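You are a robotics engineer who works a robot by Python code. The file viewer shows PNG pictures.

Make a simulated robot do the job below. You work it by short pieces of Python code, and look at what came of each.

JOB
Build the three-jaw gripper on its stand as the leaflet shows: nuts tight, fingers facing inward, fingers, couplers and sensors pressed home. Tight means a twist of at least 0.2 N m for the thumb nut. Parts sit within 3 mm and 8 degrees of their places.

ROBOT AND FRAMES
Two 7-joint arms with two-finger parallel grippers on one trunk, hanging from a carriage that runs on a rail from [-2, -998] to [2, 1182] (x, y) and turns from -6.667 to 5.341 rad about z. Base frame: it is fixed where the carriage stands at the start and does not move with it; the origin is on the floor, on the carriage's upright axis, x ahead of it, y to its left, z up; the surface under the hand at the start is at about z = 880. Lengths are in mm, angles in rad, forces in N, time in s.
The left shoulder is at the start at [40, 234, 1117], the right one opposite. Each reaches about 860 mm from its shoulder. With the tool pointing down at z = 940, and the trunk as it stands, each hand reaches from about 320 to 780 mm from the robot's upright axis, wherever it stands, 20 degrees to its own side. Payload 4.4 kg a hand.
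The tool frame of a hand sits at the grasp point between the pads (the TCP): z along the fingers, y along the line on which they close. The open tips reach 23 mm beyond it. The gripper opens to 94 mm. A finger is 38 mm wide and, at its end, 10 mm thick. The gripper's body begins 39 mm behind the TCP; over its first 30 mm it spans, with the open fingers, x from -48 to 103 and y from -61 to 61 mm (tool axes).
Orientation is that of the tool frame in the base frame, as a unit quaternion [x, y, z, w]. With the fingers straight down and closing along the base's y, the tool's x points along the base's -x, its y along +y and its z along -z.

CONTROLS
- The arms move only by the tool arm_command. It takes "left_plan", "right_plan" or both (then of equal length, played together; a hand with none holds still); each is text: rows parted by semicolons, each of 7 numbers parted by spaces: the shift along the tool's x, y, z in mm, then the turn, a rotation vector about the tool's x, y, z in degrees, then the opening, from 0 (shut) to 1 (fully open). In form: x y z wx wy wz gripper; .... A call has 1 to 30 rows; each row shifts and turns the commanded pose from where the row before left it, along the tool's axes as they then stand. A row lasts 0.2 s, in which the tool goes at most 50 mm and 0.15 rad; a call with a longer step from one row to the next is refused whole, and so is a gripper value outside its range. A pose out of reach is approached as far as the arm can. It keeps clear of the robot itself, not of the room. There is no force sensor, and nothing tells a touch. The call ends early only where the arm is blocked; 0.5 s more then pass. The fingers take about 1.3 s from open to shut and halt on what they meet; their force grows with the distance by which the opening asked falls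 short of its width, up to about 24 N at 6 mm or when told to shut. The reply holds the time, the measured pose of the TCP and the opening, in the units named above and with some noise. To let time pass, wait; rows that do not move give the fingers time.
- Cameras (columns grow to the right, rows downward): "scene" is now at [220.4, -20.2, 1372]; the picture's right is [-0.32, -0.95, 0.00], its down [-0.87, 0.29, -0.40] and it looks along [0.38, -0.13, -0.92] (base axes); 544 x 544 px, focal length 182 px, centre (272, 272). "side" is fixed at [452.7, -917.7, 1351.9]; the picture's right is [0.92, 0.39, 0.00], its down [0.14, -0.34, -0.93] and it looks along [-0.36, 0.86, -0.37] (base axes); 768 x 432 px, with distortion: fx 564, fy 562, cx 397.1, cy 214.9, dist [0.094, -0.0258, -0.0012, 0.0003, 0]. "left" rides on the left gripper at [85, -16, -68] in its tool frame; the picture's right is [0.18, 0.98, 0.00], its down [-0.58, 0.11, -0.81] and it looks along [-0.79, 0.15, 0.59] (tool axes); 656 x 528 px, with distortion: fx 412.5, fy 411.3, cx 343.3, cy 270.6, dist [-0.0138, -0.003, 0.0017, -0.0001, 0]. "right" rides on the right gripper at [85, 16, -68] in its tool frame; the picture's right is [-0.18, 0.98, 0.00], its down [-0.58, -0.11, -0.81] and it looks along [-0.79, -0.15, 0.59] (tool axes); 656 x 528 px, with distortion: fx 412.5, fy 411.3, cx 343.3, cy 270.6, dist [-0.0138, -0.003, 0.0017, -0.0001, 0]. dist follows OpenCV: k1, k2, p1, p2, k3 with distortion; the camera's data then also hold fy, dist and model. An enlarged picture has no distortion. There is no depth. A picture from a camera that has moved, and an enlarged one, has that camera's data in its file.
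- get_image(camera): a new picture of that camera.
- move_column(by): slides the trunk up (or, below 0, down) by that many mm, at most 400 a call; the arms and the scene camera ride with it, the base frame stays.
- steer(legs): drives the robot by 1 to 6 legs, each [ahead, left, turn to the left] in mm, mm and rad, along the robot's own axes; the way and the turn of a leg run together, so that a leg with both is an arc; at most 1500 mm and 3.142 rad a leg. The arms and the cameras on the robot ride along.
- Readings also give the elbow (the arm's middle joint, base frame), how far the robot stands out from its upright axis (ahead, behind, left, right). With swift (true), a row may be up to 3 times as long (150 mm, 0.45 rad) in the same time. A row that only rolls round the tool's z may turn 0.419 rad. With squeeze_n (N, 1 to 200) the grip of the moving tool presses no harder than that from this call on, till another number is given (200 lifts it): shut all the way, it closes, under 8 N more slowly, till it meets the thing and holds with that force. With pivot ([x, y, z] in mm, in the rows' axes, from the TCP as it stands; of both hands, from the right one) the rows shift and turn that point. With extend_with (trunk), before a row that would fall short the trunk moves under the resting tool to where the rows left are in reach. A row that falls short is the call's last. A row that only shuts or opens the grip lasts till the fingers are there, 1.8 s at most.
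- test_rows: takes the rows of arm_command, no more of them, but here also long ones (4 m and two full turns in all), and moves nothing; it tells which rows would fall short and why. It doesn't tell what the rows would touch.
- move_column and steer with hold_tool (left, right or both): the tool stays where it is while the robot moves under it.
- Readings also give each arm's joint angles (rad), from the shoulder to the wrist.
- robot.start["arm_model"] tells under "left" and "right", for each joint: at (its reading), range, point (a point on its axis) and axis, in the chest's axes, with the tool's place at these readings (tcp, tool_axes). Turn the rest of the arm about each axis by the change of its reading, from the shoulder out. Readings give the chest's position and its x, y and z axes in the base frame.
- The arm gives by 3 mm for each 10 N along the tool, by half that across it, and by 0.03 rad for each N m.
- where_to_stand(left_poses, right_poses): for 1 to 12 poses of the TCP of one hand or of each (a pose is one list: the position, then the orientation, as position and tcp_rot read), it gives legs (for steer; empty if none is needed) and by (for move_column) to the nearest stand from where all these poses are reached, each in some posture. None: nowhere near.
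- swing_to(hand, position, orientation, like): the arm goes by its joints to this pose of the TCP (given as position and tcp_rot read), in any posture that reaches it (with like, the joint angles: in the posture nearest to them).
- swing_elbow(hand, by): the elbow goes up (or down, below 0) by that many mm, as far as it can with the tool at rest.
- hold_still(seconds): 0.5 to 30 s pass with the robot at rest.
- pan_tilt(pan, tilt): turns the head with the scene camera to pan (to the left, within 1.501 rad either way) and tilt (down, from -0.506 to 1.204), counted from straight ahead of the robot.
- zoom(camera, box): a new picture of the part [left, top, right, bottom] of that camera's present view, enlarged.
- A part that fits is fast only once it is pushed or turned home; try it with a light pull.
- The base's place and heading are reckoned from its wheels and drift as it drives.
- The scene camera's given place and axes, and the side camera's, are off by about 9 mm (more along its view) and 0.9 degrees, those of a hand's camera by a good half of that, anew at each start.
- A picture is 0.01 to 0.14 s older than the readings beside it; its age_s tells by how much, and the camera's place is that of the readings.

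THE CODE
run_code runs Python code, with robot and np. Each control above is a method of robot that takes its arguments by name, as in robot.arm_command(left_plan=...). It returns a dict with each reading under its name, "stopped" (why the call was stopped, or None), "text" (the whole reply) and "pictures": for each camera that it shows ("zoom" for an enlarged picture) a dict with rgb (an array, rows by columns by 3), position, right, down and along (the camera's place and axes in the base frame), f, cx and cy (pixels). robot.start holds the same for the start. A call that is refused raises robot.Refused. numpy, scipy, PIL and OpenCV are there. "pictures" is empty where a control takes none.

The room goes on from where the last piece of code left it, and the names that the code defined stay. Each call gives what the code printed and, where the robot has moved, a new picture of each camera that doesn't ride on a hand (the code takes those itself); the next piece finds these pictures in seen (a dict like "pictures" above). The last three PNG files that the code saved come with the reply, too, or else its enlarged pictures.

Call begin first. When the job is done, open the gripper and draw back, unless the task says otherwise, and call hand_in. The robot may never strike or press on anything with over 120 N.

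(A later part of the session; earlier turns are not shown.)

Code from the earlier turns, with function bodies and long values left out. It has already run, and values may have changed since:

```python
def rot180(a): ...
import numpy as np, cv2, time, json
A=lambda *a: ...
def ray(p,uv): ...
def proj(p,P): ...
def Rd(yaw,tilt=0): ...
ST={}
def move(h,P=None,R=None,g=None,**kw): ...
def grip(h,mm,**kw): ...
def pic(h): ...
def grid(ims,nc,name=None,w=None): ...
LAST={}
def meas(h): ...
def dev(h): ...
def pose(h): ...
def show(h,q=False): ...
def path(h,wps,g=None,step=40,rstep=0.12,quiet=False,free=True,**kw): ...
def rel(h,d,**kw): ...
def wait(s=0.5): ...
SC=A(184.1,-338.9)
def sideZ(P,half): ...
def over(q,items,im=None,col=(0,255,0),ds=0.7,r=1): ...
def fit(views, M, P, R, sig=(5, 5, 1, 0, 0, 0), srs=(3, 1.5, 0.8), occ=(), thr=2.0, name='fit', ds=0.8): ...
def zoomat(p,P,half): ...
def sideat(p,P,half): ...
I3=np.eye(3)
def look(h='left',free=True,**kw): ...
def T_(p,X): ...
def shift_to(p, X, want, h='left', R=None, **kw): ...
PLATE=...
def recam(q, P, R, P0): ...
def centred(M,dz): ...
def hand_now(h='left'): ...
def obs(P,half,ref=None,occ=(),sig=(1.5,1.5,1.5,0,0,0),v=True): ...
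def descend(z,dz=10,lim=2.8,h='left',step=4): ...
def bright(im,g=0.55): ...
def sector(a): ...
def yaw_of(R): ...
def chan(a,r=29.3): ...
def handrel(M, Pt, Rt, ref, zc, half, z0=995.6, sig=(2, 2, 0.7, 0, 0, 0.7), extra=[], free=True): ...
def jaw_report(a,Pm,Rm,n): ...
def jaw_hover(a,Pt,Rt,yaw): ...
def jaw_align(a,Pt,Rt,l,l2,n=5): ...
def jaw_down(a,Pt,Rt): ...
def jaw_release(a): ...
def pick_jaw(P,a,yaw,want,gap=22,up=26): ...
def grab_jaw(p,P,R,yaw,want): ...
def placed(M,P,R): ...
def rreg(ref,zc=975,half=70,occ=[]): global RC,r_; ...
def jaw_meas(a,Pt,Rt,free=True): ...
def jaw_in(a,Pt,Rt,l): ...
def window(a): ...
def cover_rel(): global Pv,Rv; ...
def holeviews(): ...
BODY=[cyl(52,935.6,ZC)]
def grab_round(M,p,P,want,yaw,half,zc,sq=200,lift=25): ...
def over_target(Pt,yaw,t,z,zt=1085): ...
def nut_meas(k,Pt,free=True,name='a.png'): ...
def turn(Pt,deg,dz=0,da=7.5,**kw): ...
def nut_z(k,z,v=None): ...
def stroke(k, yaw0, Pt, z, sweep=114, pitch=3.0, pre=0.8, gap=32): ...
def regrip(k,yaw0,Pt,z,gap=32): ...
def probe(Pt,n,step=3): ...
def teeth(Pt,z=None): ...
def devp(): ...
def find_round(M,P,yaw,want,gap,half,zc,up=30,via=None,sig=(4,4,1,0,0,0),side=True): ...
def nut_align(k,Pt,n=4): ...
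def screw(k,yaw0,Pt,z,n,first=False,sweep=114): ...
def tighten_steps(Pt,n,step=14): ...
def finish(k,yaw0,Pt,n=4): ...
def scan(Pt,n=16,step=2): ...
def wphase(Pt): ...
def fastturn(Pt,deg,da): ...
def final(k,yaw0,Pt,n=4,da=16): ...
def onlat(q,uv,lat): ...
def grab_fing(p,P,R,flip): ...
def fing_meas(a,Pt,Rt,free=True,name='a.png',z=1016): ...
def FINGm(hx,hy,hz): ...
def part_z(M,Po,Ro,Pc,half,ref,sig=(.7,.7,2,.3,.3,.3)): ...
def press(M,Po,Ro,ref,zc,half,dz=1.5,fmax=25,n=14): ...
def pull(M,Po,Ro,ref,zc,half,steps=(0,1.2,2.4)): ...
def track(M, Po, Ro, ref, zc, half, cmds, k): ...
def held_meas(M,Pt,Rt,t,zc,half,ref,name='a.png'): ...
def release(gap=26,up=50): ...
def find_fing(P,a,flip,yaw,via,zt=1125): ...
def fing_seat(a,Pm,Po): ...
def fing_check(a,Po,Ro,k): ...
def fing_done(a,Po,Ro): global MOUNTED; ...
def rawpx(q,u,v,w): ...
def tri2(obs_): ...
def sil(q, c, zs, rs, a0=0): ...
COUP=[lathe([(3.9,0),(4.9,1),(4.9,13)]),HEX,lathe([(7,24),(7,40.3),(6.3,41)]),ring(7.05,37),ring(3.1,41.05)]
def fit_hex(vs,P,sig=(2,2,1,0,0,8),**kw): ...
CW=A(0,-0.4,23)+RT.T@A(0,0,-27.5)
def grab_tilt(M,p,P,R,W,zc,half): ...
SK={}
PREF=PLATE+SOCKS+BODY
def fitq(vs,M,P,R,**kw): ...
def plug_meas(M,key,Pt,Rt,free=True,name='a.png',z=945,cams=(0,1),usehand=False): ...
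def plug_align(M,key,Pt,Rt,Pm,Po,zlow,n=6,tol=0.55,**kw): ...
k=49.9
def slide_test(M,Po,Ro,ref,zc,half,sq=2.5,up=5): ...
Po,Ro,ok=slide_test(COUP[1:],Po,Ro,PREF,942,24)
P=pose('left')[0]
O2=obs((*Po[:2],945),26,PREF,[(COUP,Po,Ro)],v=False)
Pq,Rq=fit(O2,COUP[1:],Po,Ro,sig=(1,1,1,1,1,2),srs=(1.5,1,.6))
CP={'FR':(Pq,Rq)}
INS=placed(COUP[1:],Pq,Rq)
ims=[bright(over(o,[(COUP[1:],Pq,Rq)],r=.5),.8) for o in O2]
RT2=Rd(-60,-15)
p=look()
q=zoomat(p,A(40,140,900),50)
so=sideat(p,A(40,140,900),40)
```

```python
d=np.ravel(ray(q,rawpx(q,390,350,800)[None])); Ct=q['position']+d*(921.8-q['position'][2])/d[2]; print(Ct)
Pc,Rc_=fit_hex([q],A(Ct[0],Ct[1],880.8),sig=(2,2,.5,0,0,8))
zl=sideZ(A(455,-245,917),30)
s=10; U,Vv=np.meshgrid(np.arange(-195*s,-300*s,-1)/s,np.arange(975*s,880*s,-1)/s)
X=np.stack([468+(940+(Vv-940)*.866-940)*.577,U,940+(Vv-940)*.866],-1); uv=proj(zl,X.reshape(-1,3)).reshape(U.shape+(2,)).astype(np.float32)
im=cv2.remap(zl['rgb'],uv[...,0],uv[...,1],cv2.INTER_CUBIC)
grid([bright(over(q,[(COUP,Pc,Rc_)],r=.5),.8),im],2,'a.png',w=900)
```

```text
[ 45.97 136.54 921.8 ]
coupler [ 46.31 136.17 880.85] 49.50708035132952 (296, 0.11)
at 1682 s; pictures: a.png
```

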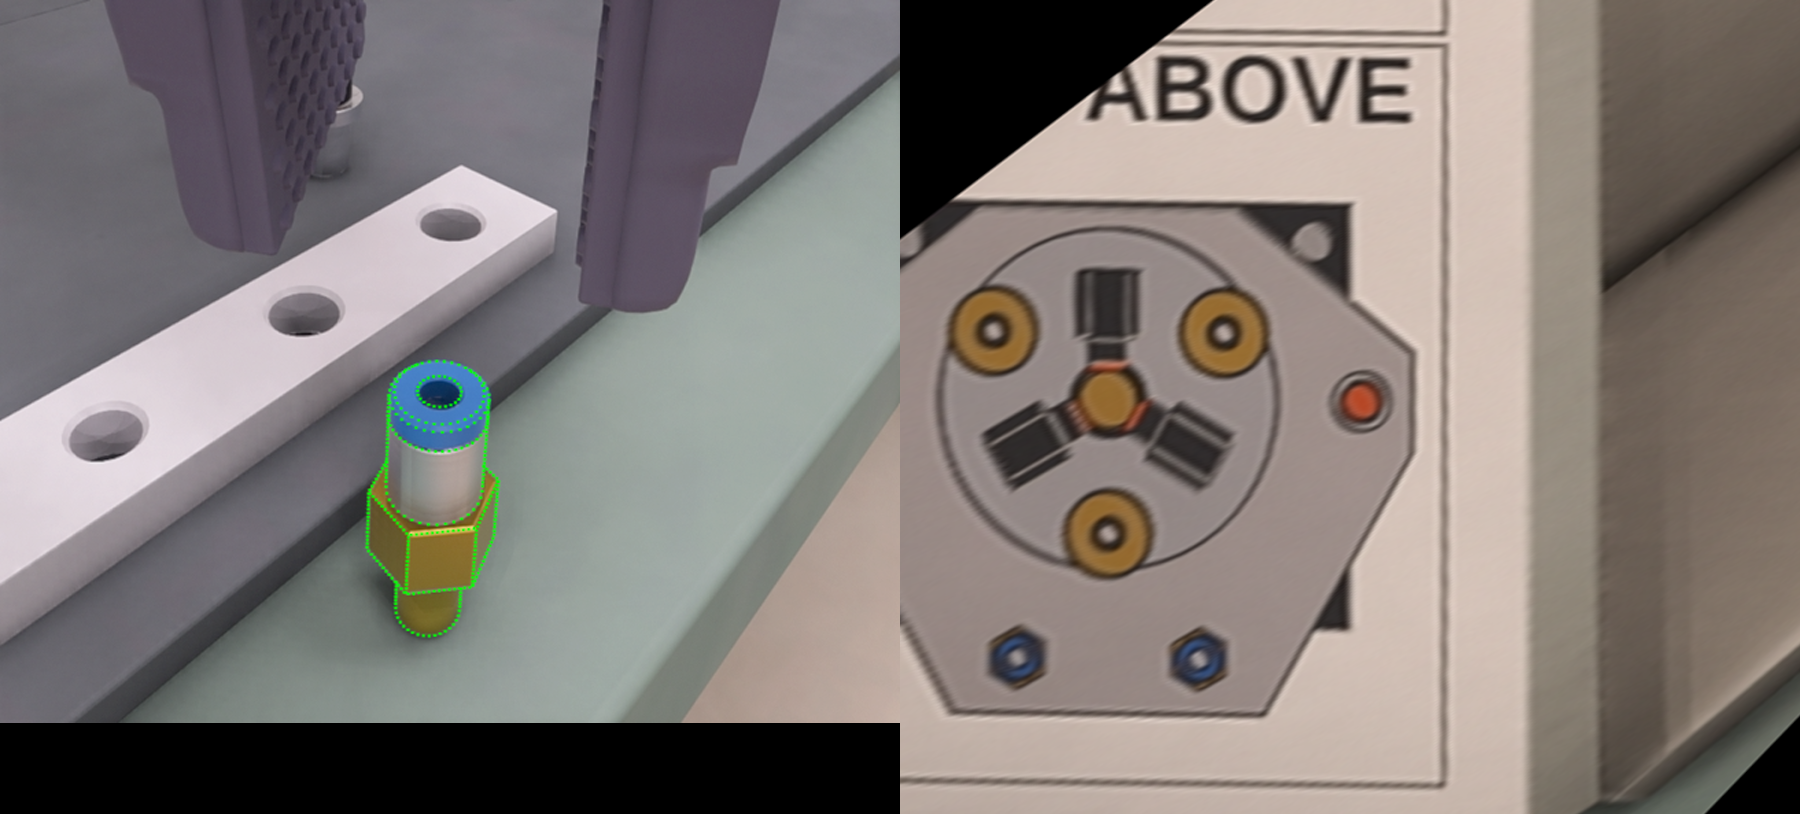

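```python
RT2=Rd(-25.5,-15)
shift_to(p,Pc,CW+RT2.T@A(0,0,-25),R=RT2,step=10); p=look(); q=zoomat(p,Pc+A(0,0,22),30); so=sideat(p,Pc+A(0,0,22),28)
Pc,Rc_=fit([q],COUP,Pc,Rc_,sig=(2,2,.5,0,0,3),srs=(2,1,.6)); print(RT2@(T_(p,Pc)-CW))
fit([q,so],COUP,Pc,Rc_,sig=(2,2,1.5,0,0,3),srs=(2,1,.6))
grid([bright(over(o,[(COUP,Pc,Rc_)],r=.6),.7) for o in(q,so)],2,'b.png',w=750)
assert np.linalg.norm((RT2@(T_(p,Pc)-CW))[:2])<4
shift_to(p,Pc,CW+RT2.T@A(0,0,-2),step=6); p=look(); q=zoomat(p,Pc+A(0,0,22),30)
Pc,Rc_=fit([q],COUP,Pc,Rc_,sig=(2,2,.5,0,0,2),srs=(2,1,.6)); print(RT2@(T_(p,Pc)-CW))
KPt,KRt=grab_tilt(COUP,p,Pc,Rc_,CW,22,30)
```

```text
l [ 39.54 139.32 954.82] yaw -25.5 dev [ 0.6  0.1  0.5 -0.6 -3.6 -4.6] gap 30.4  
fit [ 47.13 135.77 880.98] rot [ 0.    0.   49.19] n 321 med 0.12
[  1.9   -0.45 -24.56]
fit [ 47.81 135.72 881.55] rot [ 0.    0.   49.36] n 559 med 0.16
l [ 41.81 138.75 932.6 ] yaw -25.7 dev [ 0.4  1.   0.7  0.1 -1.1 -3.5] gap 30.4  
fit [ 46.93 136.04 881.06] rot [ 0.    0.   49.06] n 337 med 0.09
[-0.15  0.12 -1.69]
l [ 41.66 138.98 930.8 ] yaw -25.8 dev [-0.2 -0.1 -0.4  0.3 -0.6 -2.1] gap 30.4  
fit [ 46.11 136.2  881.02] rot [ 0.    0.   48.92] n 337 med 0.06
[-0.82  0.33  0.25]
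gap 13.0
l [ 41.66 138.87 955.54] yaw -25.8 dev [ 0.1  0.5  0.1  0.8  1.6 -1.4] gap 12.9  
fit [ 46.33 136.31 906.34] rot [-0.38 -0.02 49.01] n 186 med 0.06
in tool [ 7.9  -0.46 49.09] [ 7.78 -0.52 49.09] axis [-0.    0.01  1.  ]
at 1690 s; pictures: scene, side, b.png, a.png
```

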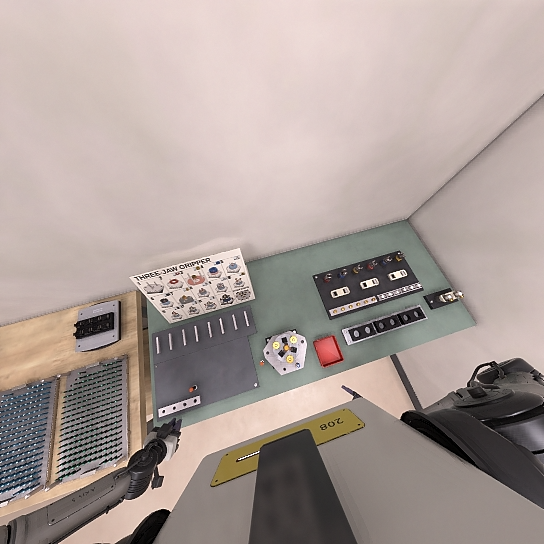

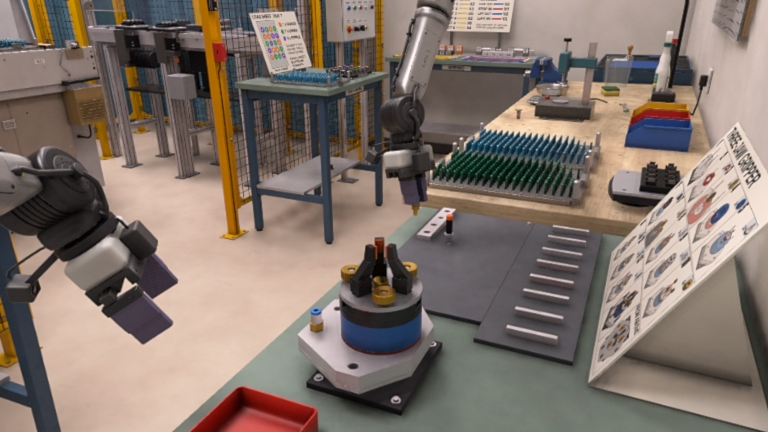

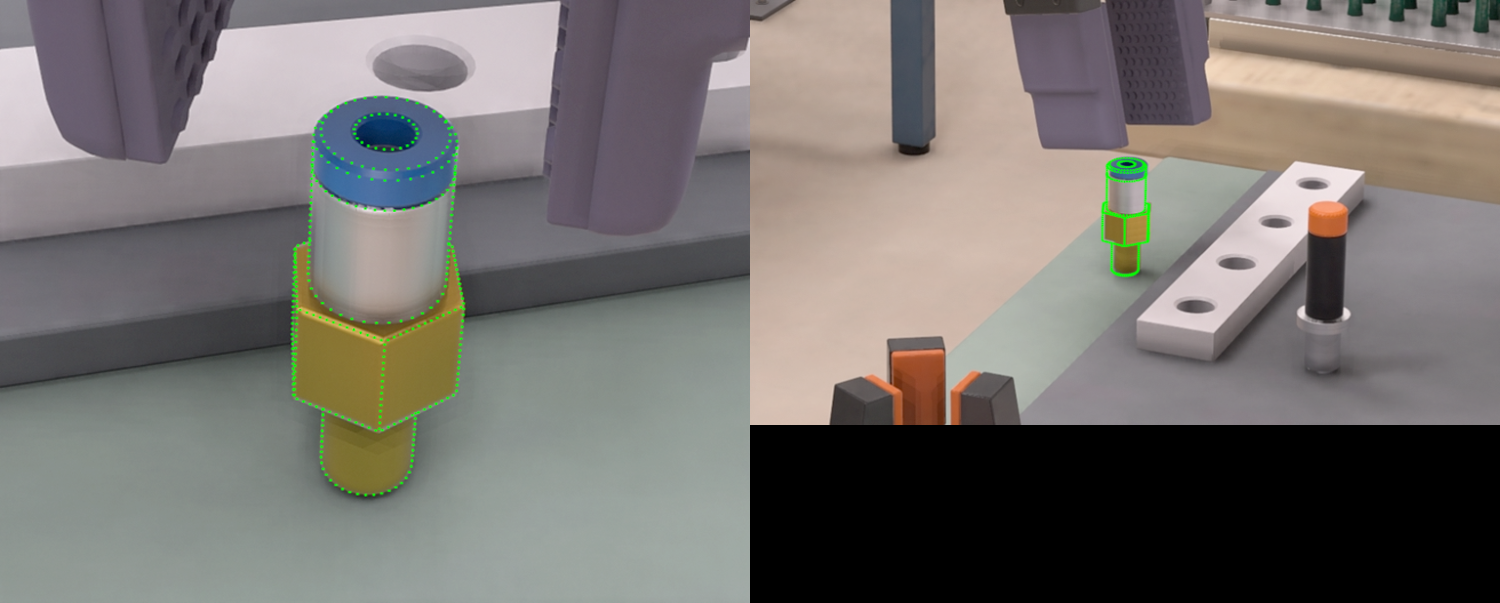

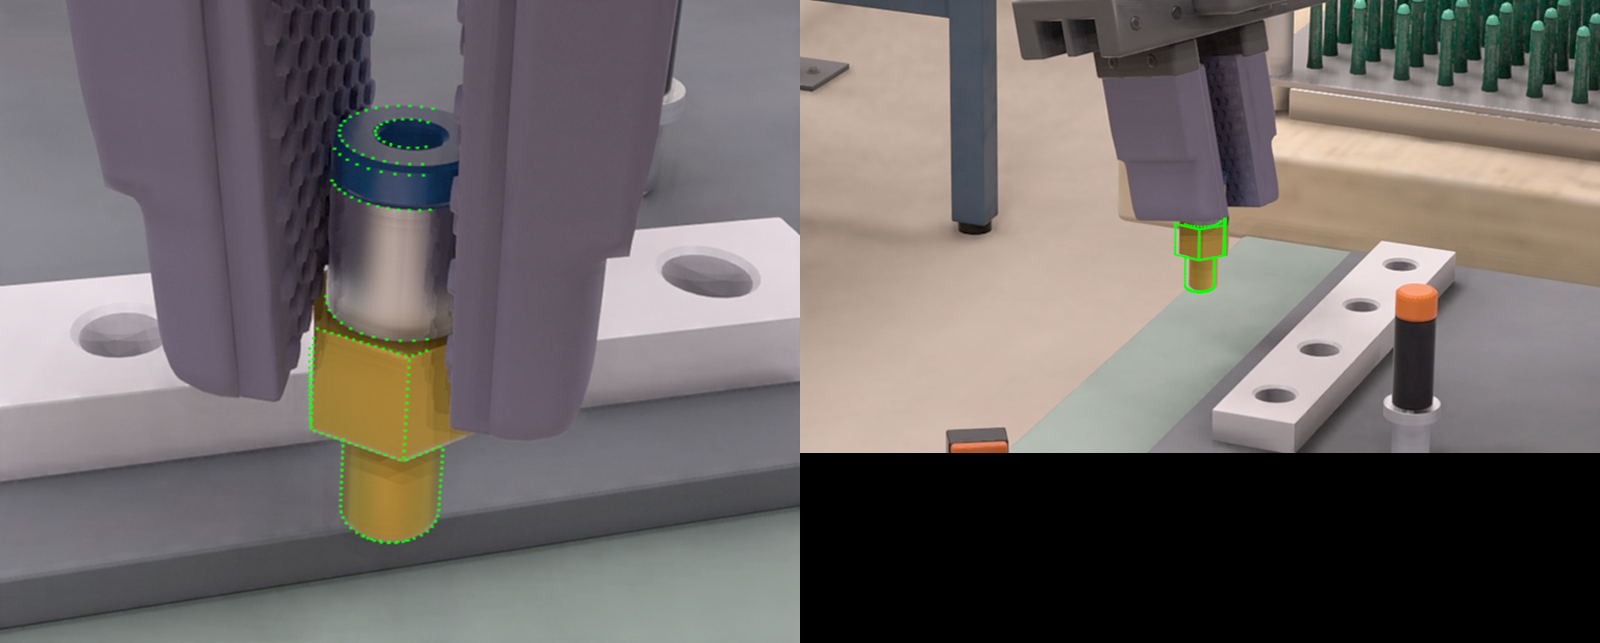

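```python
Rg=Rd(-15,-15); t=SK['FL']; KPt=A(8.2,-0.7,48.9); Pg=A(*t,942.5)-Rg@KPt
path('left',[((42,139,1040),None),((60,-120,1080),Rg),((Pg[0]-15,Pg[1],1080),Rg),((Pg[0],Pg[1],1030),None,15)],step=35); look()
move('left',Pg,Rg,step=10); look(); show('left',True)
Pm,Po,Ro=plug_meas(COUP,'FL',KPt,KRt); print(yaw_of(Ro))
```

```text
l [ 101.5 -308.8 1030. ] yaw -15.0 dev [ 0.4 -1.4 -1.5  3.5  0.4  5.3] gap 12.9  
l [ 101.5  -308.8   991.86] yaw -15.0 dev [ 1.4  1.1 -1.9  5.7  2.3  5.7] gap 12.9  
l [ 102.68 -308.42  991.12] yaw -15.0 dev [ 0.8  0.3 -0.5  3.2  1.4  2.6] gap 12.9 [ 0.06  0.28 -1.57  1.87 -0.2  -1.53  1.31] 
hand offset [2.05 0.19] z 941.1  outside [1.35 1.06] z 941.4 axis [-0. -0.] 184 0.08
60.17382932912784
at 1697 s; pictures: scene, side, a.png
```

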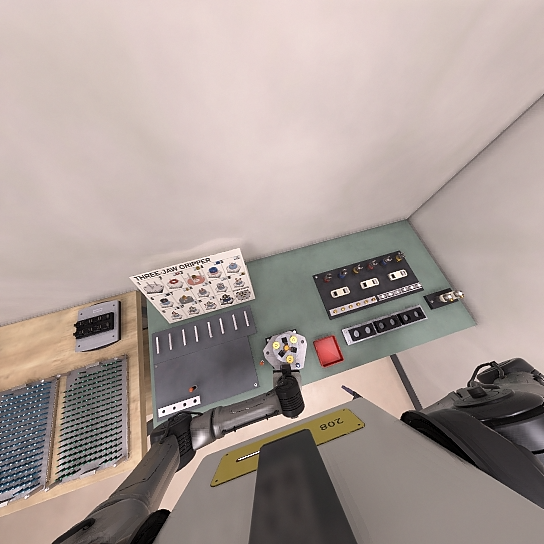

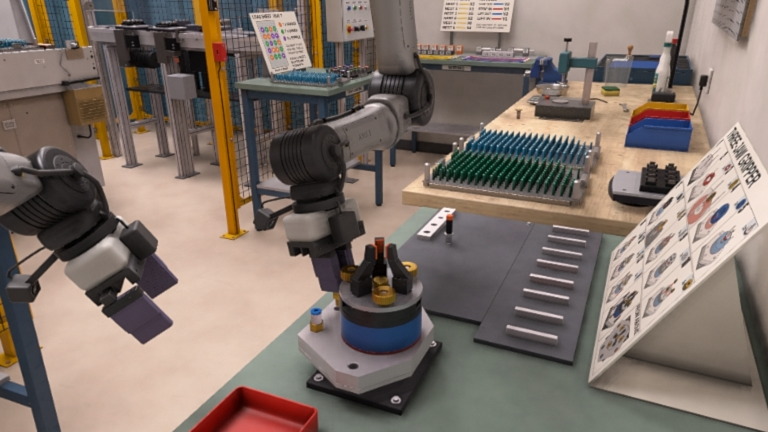

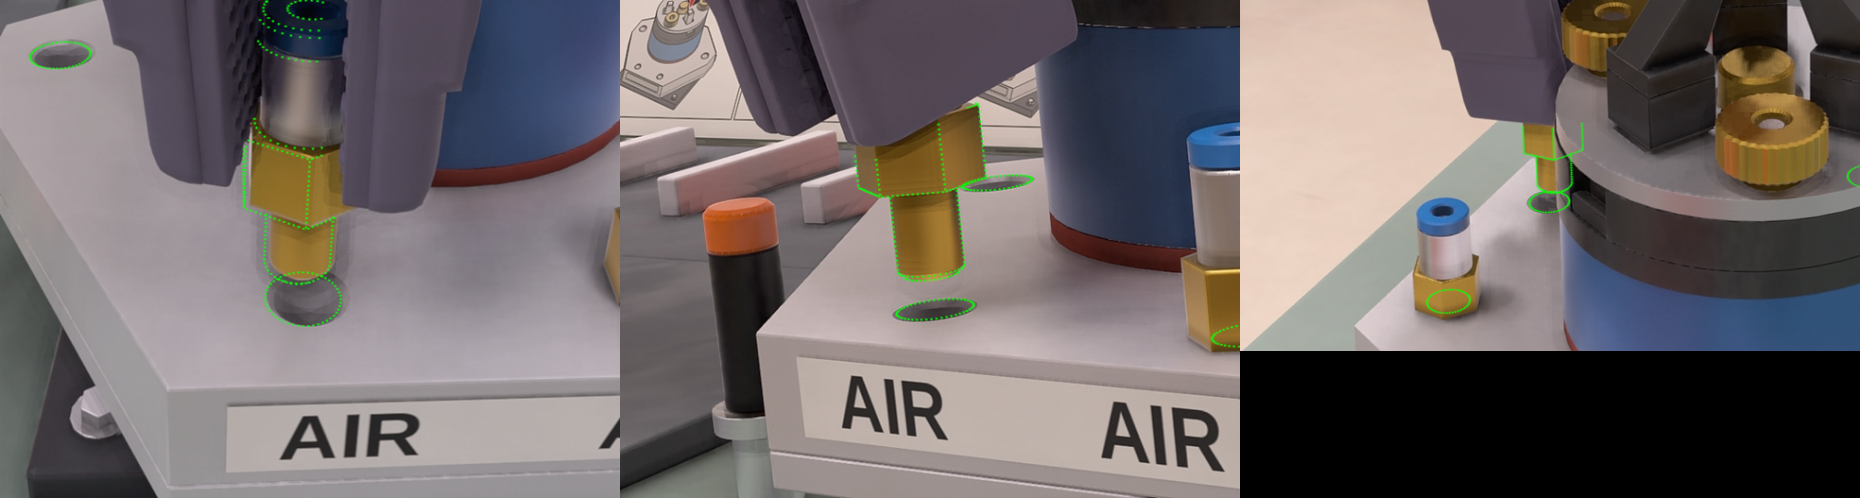

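```python
KPt=KPt+pose('left')[1].T@(Po-Pm)*0.6
ok,Po,Ro=plug_align(COUP,'FL',KPt,KRt,Pm,Po,939.3)
if ok:
    k=pose('left')[0][2]-Po[2]; print('k',k,-(pose('left')[1]@KPt)[2])
    ok=descend(930+k,dz=2,step=2,lim=2.3)
    Pm,Po,Ro=plug_meas(COUP,'FL',KPt,KRt,free=False)
```

```text
hand offset [-0.12 -0.94] z 939.4  outside [-0.24 -0.67] z 939.2 axis [-0. -0.] 209 0.05
hand offset [-0.    0.36] z 939.5  outside [0.1  0.48] z 939.0 axis [-0. -0.] 222 0.05
k 50.17260151557866 49.19221588778351
down at 980.2 [-0.4 -0.1 -2.2 -3.   1.4  2.2]
hand offset [ 0.7  -0.22] z 929.7  outside [0.23 0.22] z 929.9 axis [-0.  0.] 117 0.03
at 1702 s; pictures: scene, side, b.png, a.png
```

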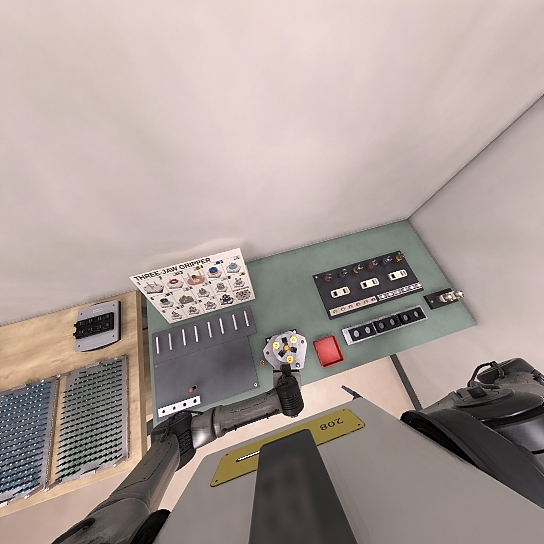

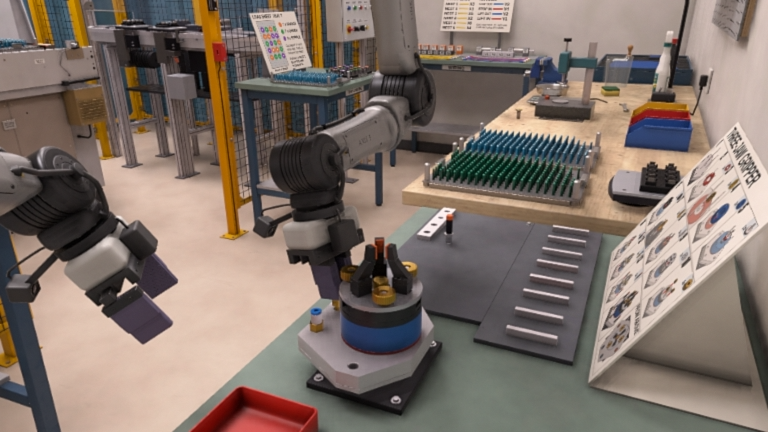

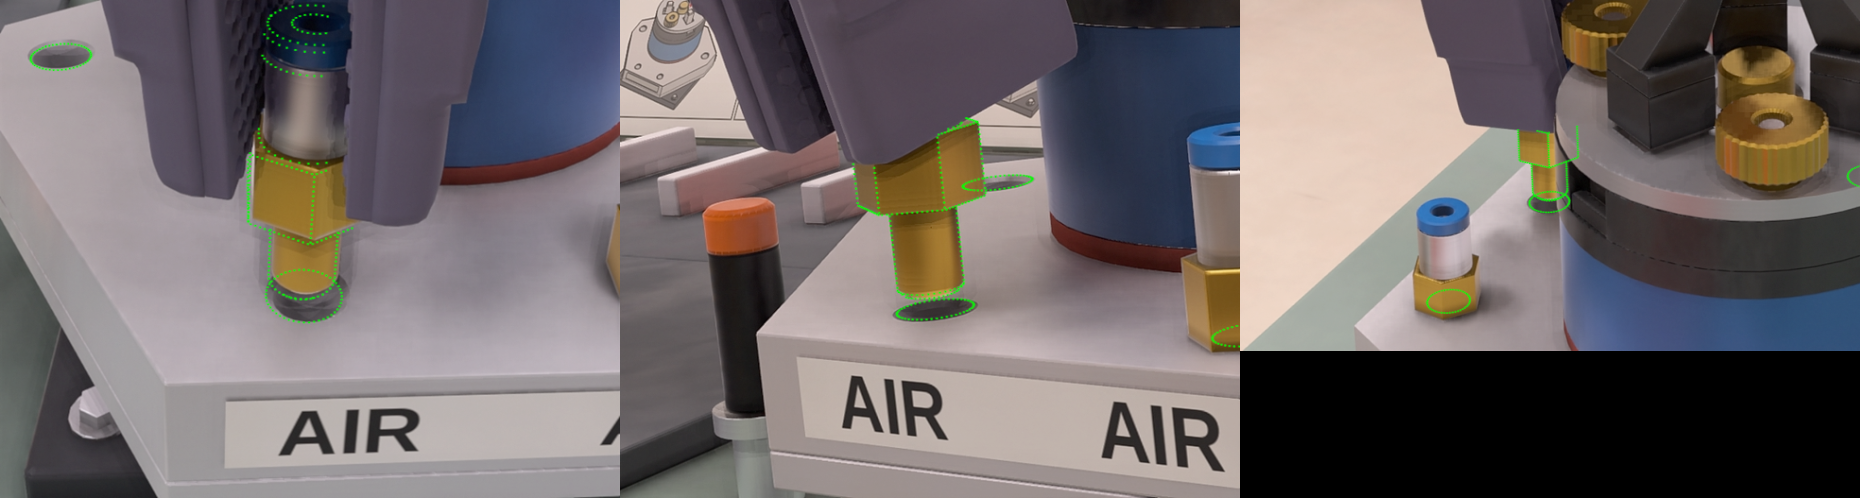

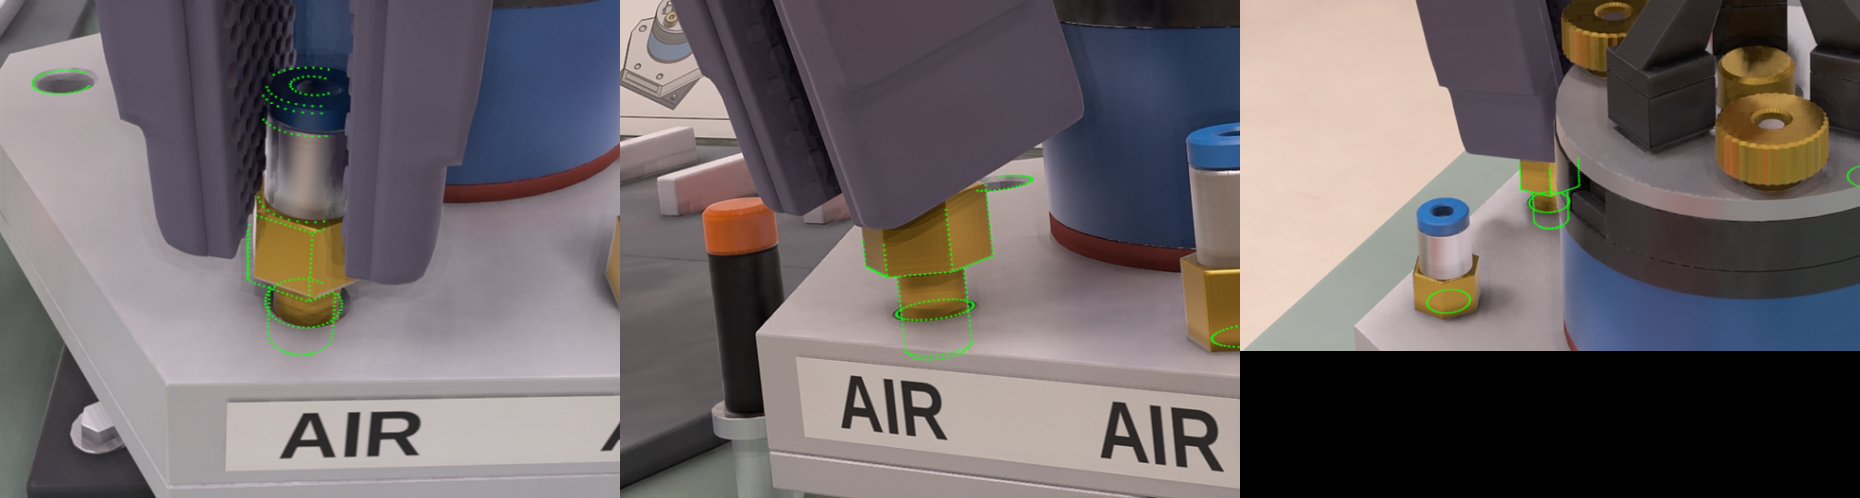

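```python
k=49.4
Po,Ro=track(COUP[1:],Po,Ro,PREF+INS,942,24,[977,975,974,973,972,971,969.5,968,966.5,971.5],k)
```

```text
cmd 977.0 tcp 977.6 part [ 106.14 -310.4   927.81] give 0.2 by readings 0.6 [ 0.2 -0.1 -5.9  0.7  1.7]
cmd 975.0 tcp 975.8 part [ 106.13 -310.39  926.  ] give 0.4 by readings 0.8 [ 0.2  0.4 -6.7 -0.5  0.1]
cmd 974.0 tcp 974.5 part [ 106.12 -310.35  924.66] give 0.1 by readings 0.5 [ 0.2  0.1 -9.5  1.2  1.2]
cmd 973.0 tcp 973.3 part [ 106.12 -310.38  923.89] give 0.3 by readings 0.3 [-0.7  0.2 -6.6 -0.1  1.6]
cmd 972.0 tcp 972.5 part [ 105.83 -310.74  922.92] give 0.3 by readings 0.5 [-0.3 -1.5 -5.5 -0.2  0.2]
cmd 971.0 tcp 972.6 part [ 105.79 -310.76  922.88] give 1.3 by readings 1.6 [-0.3 -1.5 -6.1 -1.2  0.3]
cmd 969.5 tcp 972.5 part [ 105.78 -310.76  922.9 ] give 2.8 by readings 3.0 [-0.4 -1.5 -6.1 -1.4  0.3]
cmd 968.0 tcp 972.5 part [ 105.77 -310.75  922.89] give 4.3 by readings 4.5 [-0.4 -1.5 -5.4 -1.6  0.2]
cmd 966.5 tcp 971.9 part [ 105.76 -310.75  922.45] give 5.4 by readings 5.4 [-0.7 -0.3 -5.5 -0.6  1.2]
cmd 971.5 tcp 971.8 part [ 105.8  -310.77  922.88] give 0.8 by readings 0.3 [-0.7 -0.3 -5.4  0.2  1.2]
at 1712 s; pictures: scene, side, a.png
```

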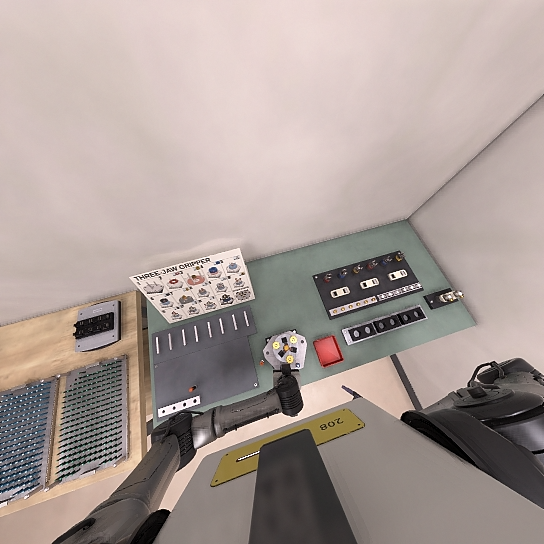

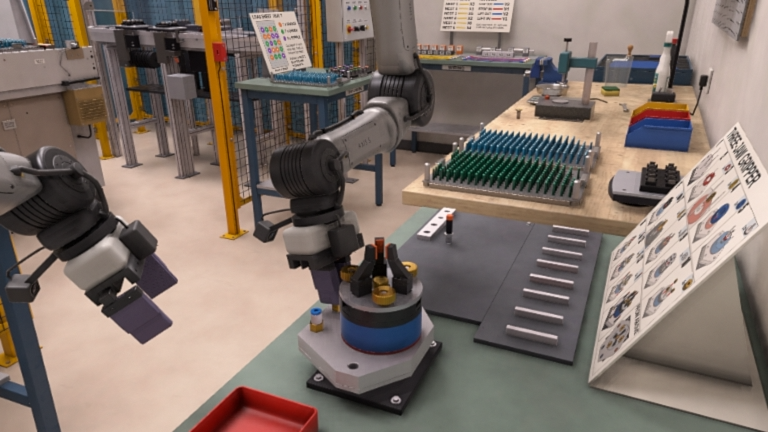

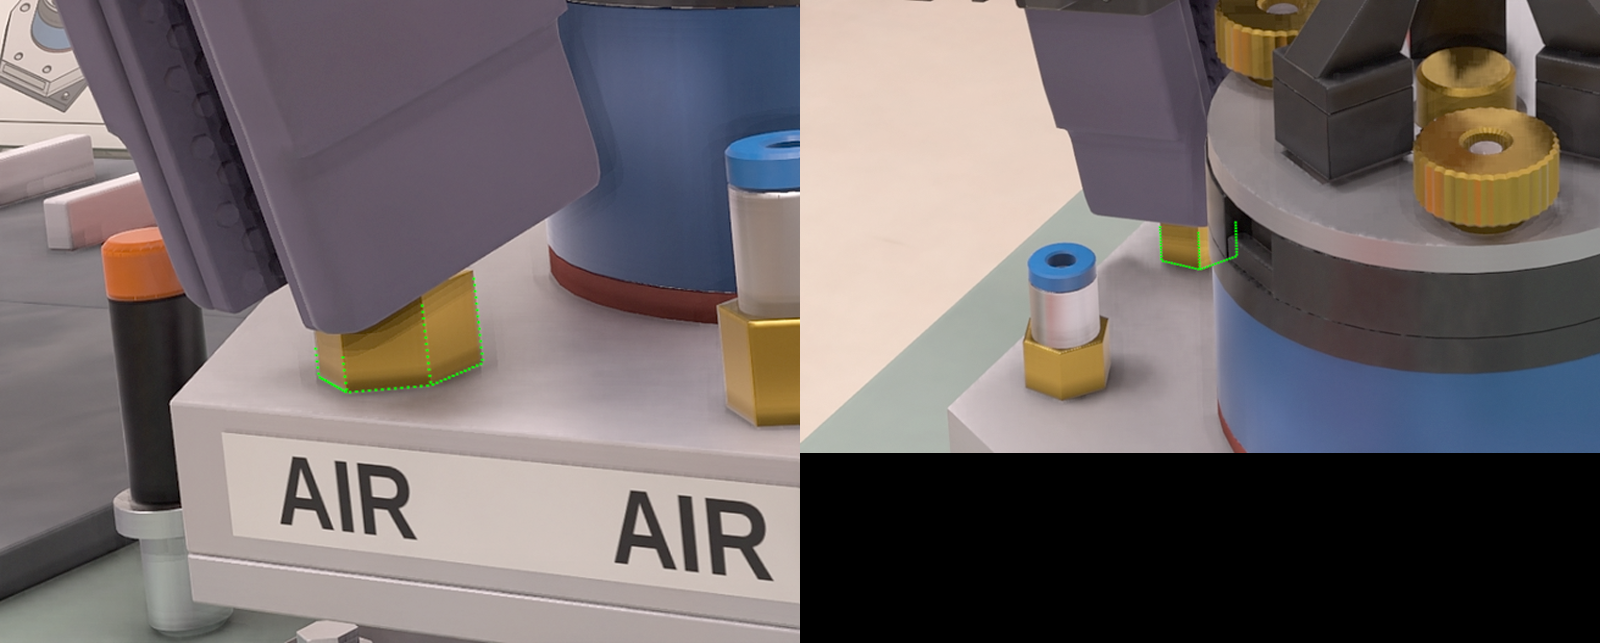

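```python
Po,Ro,ok=slide_test(COUP[1:],Po,Ro,PREF+INS,942,24,up=6)
print(ok,yaw_of(Ro))
if ok:
    grip('left',28,squeeze_n=200); wait(0.6); assert ST['left_finger_gap']>24
    P=pose('left')[0]
    path('left',[(P+A(-3,0,30),None,8)],free=False)
    path('left',[((85,-338,1030),Rd(-8,-15),8)]); p=look(); q=zoomat(p,A(106,-338,945),50)
    O2=obs((106,-338,945),40,PREF,[(COUP,Po,Ro)],v=False)
    S0=A(*SC,936); Ps,Rs=fit([p,q],centred(PREF,936),S0,I3,sig=(2,2,.7,0,0,.7),srs=(2,1.2,.7),name='reg',thr=1); qc=recam(q,Ps,Rs,S0)
    CP['FL']=(Po,Ro)
    for kk in CP:
        for vs in(O2,[qc]): Pq,Rq=fit(vs,COUP[1:],*CP[kk],sig=(1,1,.5,.3,.3,3),srs=(1.5,1,.6),occ=[(BODY,A(*SC,0),I3)],name=kk)
        CP[kk]=fit(O2+[qc],COUP[1:],*CP[kk],sig=(1,1,1,1,1,3),srs=(1.5,1,.6),occ=[(BODY,A(*SC,0),I3)],name=kk+' all')
    INS=sum([placed(COUP[1:],*CP[kk]) for kk in CP],[])
    grid([bright(over(o,[(INS+PLATE,(*SC,0),I3)],r=.5),.8) for o in [qc]+O2],3,'b.png',w=620)
```

```text
gap 13.2
gap 13.4 13.4 part rose by 4.07 [ 106.13 -310.34  926.95] 111 0.04 [-0.6  0.1 -0.8 -7.  -1.1 -0.1]
False 60.21645401118487
at 1716 s; pictures: scene, side, a.png
```

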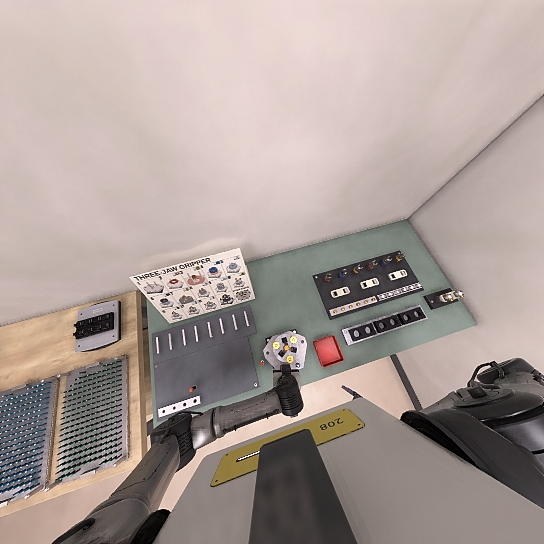

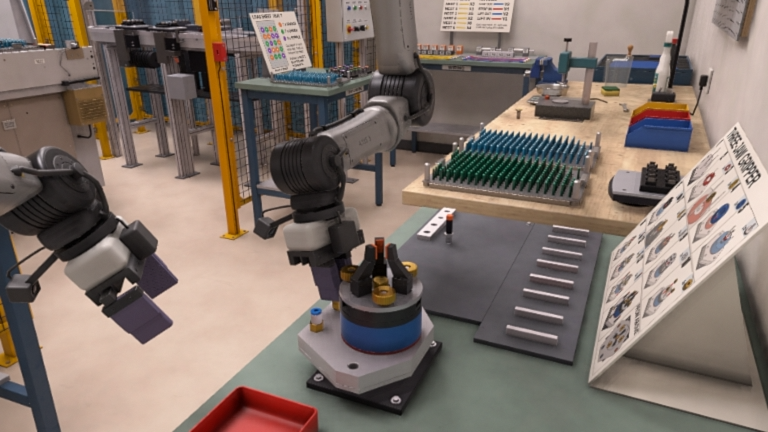

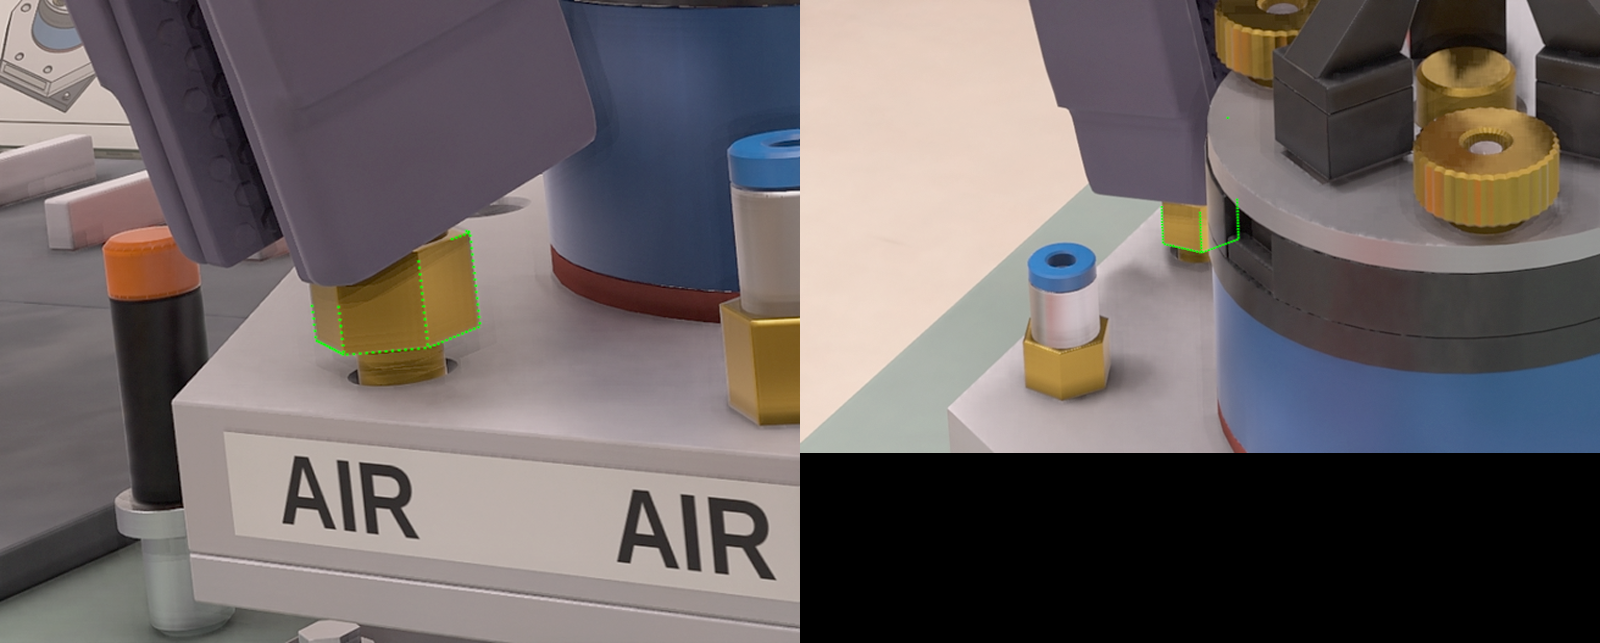

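```python
grip('left',0,squeeze_n=200); wait(0.5)
move('left',pose('left')[0]+A(0,0,13),Rd(-15,-15),step=3); look()
SK['FL']=A(105.8,-310.75)
Pm,Po,Ro=plug_meas(COUP,'FL',KPt,KRt,name='b.png')
KPt=KPt+pose('left')[1].T@(Po-Pm)*0.8
ok,Po,Ro=plug_align(COUP,'FL',KPt,KRt,Pm,Po,939.3,tol=0.4); print(ok,Ro[:2,2]*1000)
def centre_in(M,key,Po,Ro,k,zs,ref,zc=942,half=24,tol=0.35):
    # go down through the heights zs, steering the part off the socket's wall
    t=SK[key]
    for z in zs:
        Po,Ro=track(M,Po,Ro,ref,zc,half,[z+k],k); e=Po[:2]-t
        if np.linalg.norm(e)>tol: rel('left',(*(-0.45*e/np.linalg.norm(e)),0),free=False,quiet=True)
    return Po,Ro
if ok:
    k=0.5*(pose('left')[0][2]+meas('left')[0][2])-Po[2]; print('k',k)
    ok=descend(933+k,dz=2,step=2,lim=2.3)
    if ok: Po,Ro=centre_in(COUP[1:],'FL',Po,Ro,k,[931,929,927.5,926,925],PREF+INS)
```

```text
gap 13.1
l [ 101.92 -308.84  990.5 ] yaw -15.0 dev [ 0.4  0.8 -0.2 -2.2  1.1  2.5] gap 13.0  
hand offset [0.93 0.17] z 940.8  outside [0.83 0.29] z 939.8 axis [-0.    0.01] 251 0.06
hand offset [-0.48 -0.38] z 940.1  outside [-0.46 -0.45] z 939.7 axis [-0.    0.01] 251 0.06
hand offset [0.53 0.54] z 939.2  outside [0.78 0.31] z 938.6 axis [0.   0.01] 254 0.05
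hand offset [-0.4  -0.38] z 938.8  outside [-0.47 -0.4 ] z 938.5 axis [-0.    0.01] 234 0.06
hand offset [-0.31 -0.34] z 938.7  outside [-0.4  -0.34] z 938.4 axis [-0.    0.01] 216 0.04
hand offset [0.94 0.37] z 938.5  outside [0.86 0.4 ] z 938.3 axis [-0.    0.01] 242 0.05
hand offset [-0.63 -0.16] z 938.7  outside [-0.44 -0.34] z 938.2 axis [-0.    0.01] 259 0.06
True [-0.15  5.8 ]
k 51.13439797394051
down at 984.1 [ 0.3  1.9 -0.  -2.  -0.2  0.3]
cmd 982.1 tcp 983.0 part [ 106.   -310.35  931.5 ] give 0.5 by readings 0.9 [ 0.1  0.1 -5.7 -0.   0.1]
cmd 980.1 tcp 981.1 part [ 106.14 -310.39  930.16] give 1.2 by readings 1.0 [ 0.7  0.4 -1.4  0.2  1.2]
cmd 978.6 tcp 979.1 part [ 105.58 -310.76  927.78] give 0.3 by readings 0.4 [ 0.2  1.1 -0.4 -1.7  1.1]
cmd 977.1 tcp 977.5 part [ 105.56 -310.84  926.72] give 0.7 by readings 0.3 [ 0.2  0.8 -1.6 -0.2 -0.1]
cmd 976.1 tcp 976.7 part [ 105.55 -310.86  925.62] give 0.6 by readings 0.5 [-0.   0.9 -0.7 -1.1  1.1]
at 1732 s; pictures: scene, side, b.png, a.png
```

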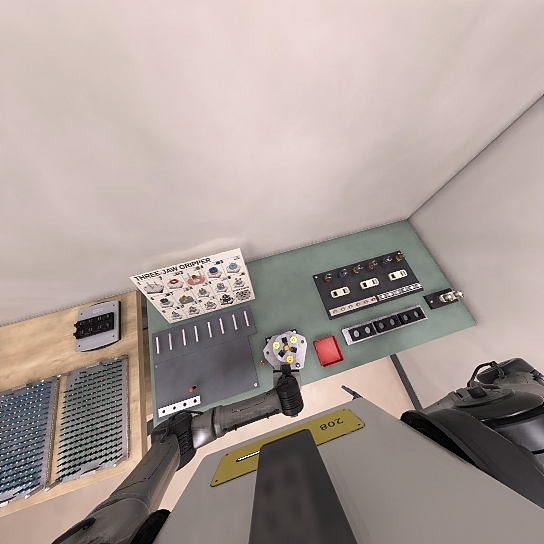

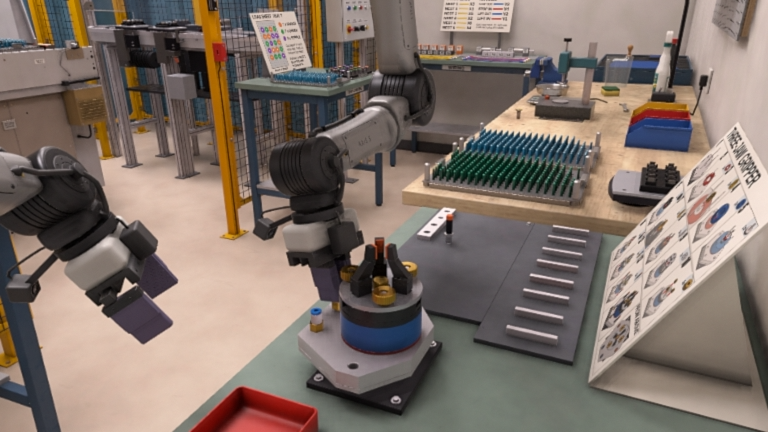

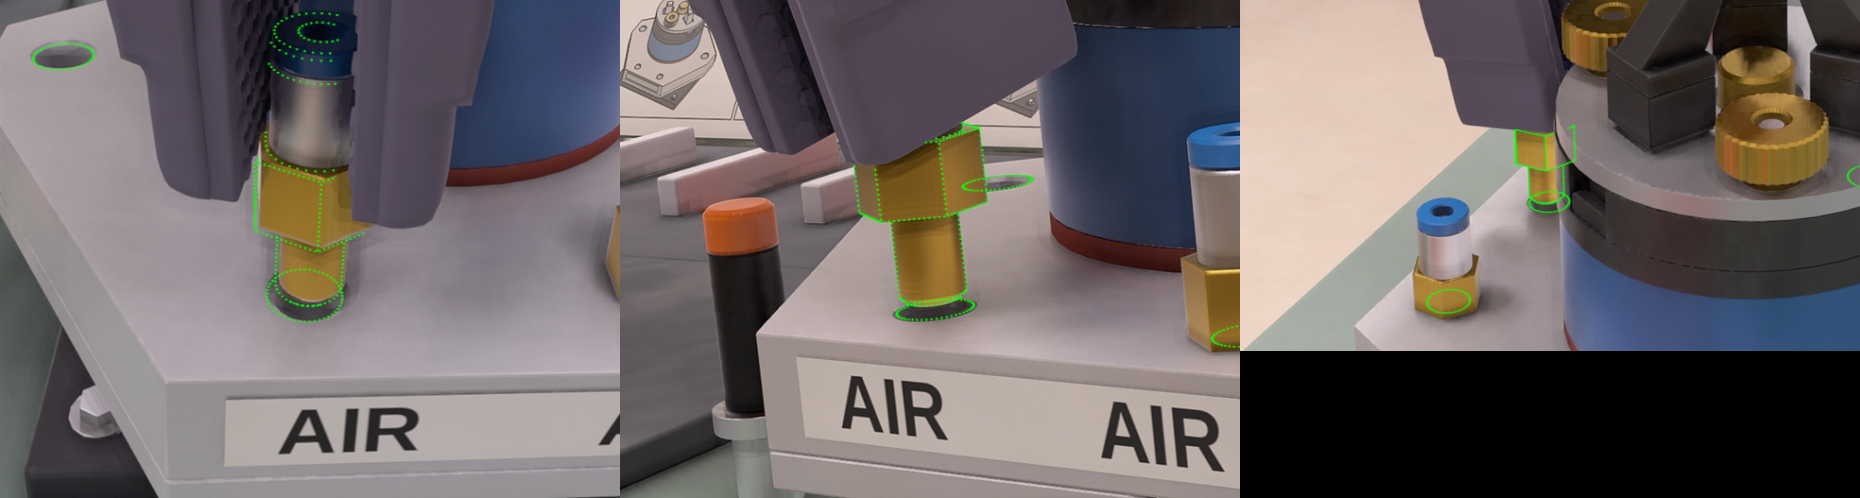

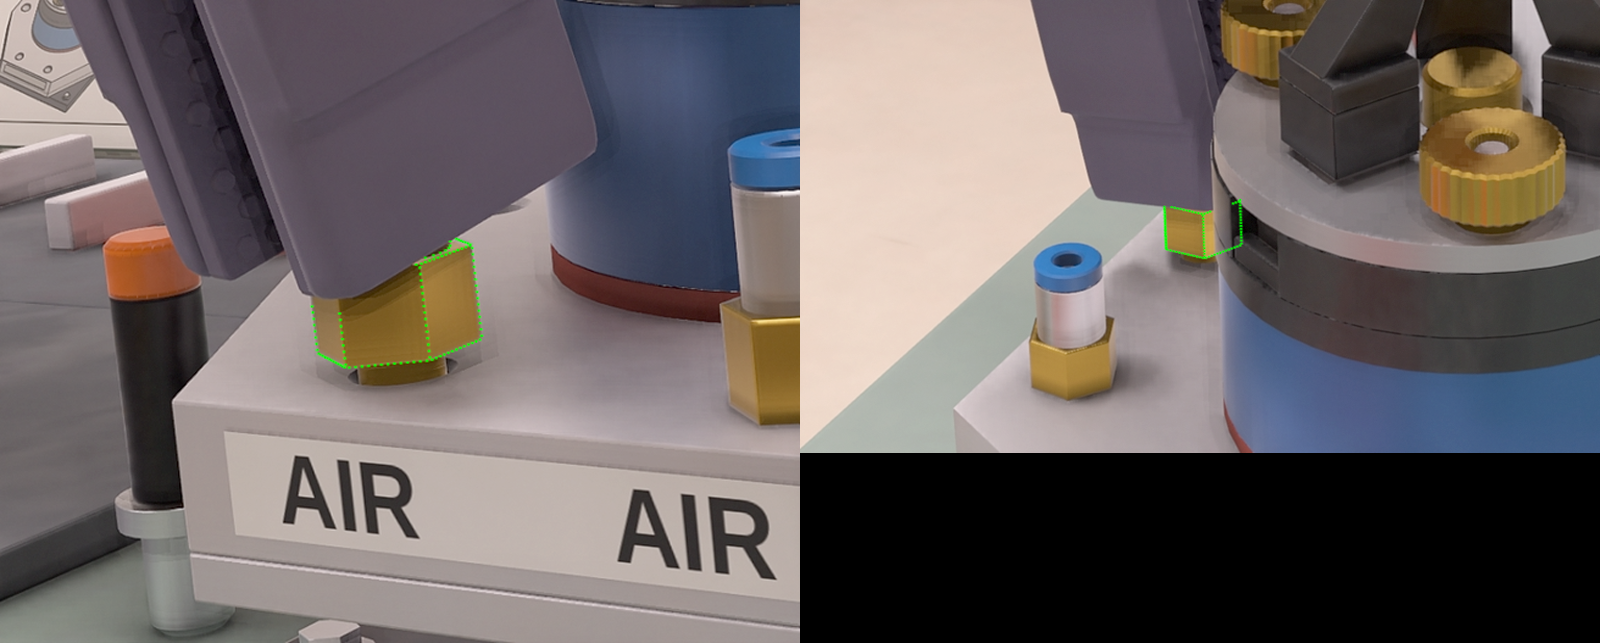

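```python
k=50.6
Po,Ro=track(COUP[1:],Po,Ro,PREF+INS,942,24,[975,974,973,972,971,970,972.7],k)
```

```text
cmd 975.0 tcp 975.4 part [ 105.56 -310.91  924.5 ] give 0.1 by readings 0.4 [-0.2  0.9 -1.4 -1.5 -0.2]
cmd 974.0 tcp 973.8 part [ 105.8  -310.84  922.86] give -0.5 by readings -0.2 [-0.6  1.   0.1 -0.4 -0.3]
cmd 973.0 tcp 973.8 part [ 105.8  -310.83  923.15] give 0.8 by readings 0.8 [-0.6  0.9  0.1 -0.5 -0.2]
cmd 972.0 tcp 973.8 part [ 105.8  -310.83  923.12] give 1.7 by readings 1.8 [-0.6  1.  -0.  -0.7 -0.3]
cmd 971.0 tcp 973.8 part [ 105.81 -310.84  923.18] give 2.8 by readings 2.8 [-0.6  1.  -0.1 -0.7 -0.3]
cmd 970.0 tcp 973.8 part [ 105.79 -310.8   923.15] give 3.8 by readings 3.8 [-0.7  1.  -1.1 -2.  -1.2]
cmd 972.7 tcp 973.8 part [ 105.79 -310.81  923.1 ] give 1.0 by readings 1.1 [-0.6  0.9 -0.  -2.1 -0.3]
at 1739 s; pictures: scene, side, a.png
```

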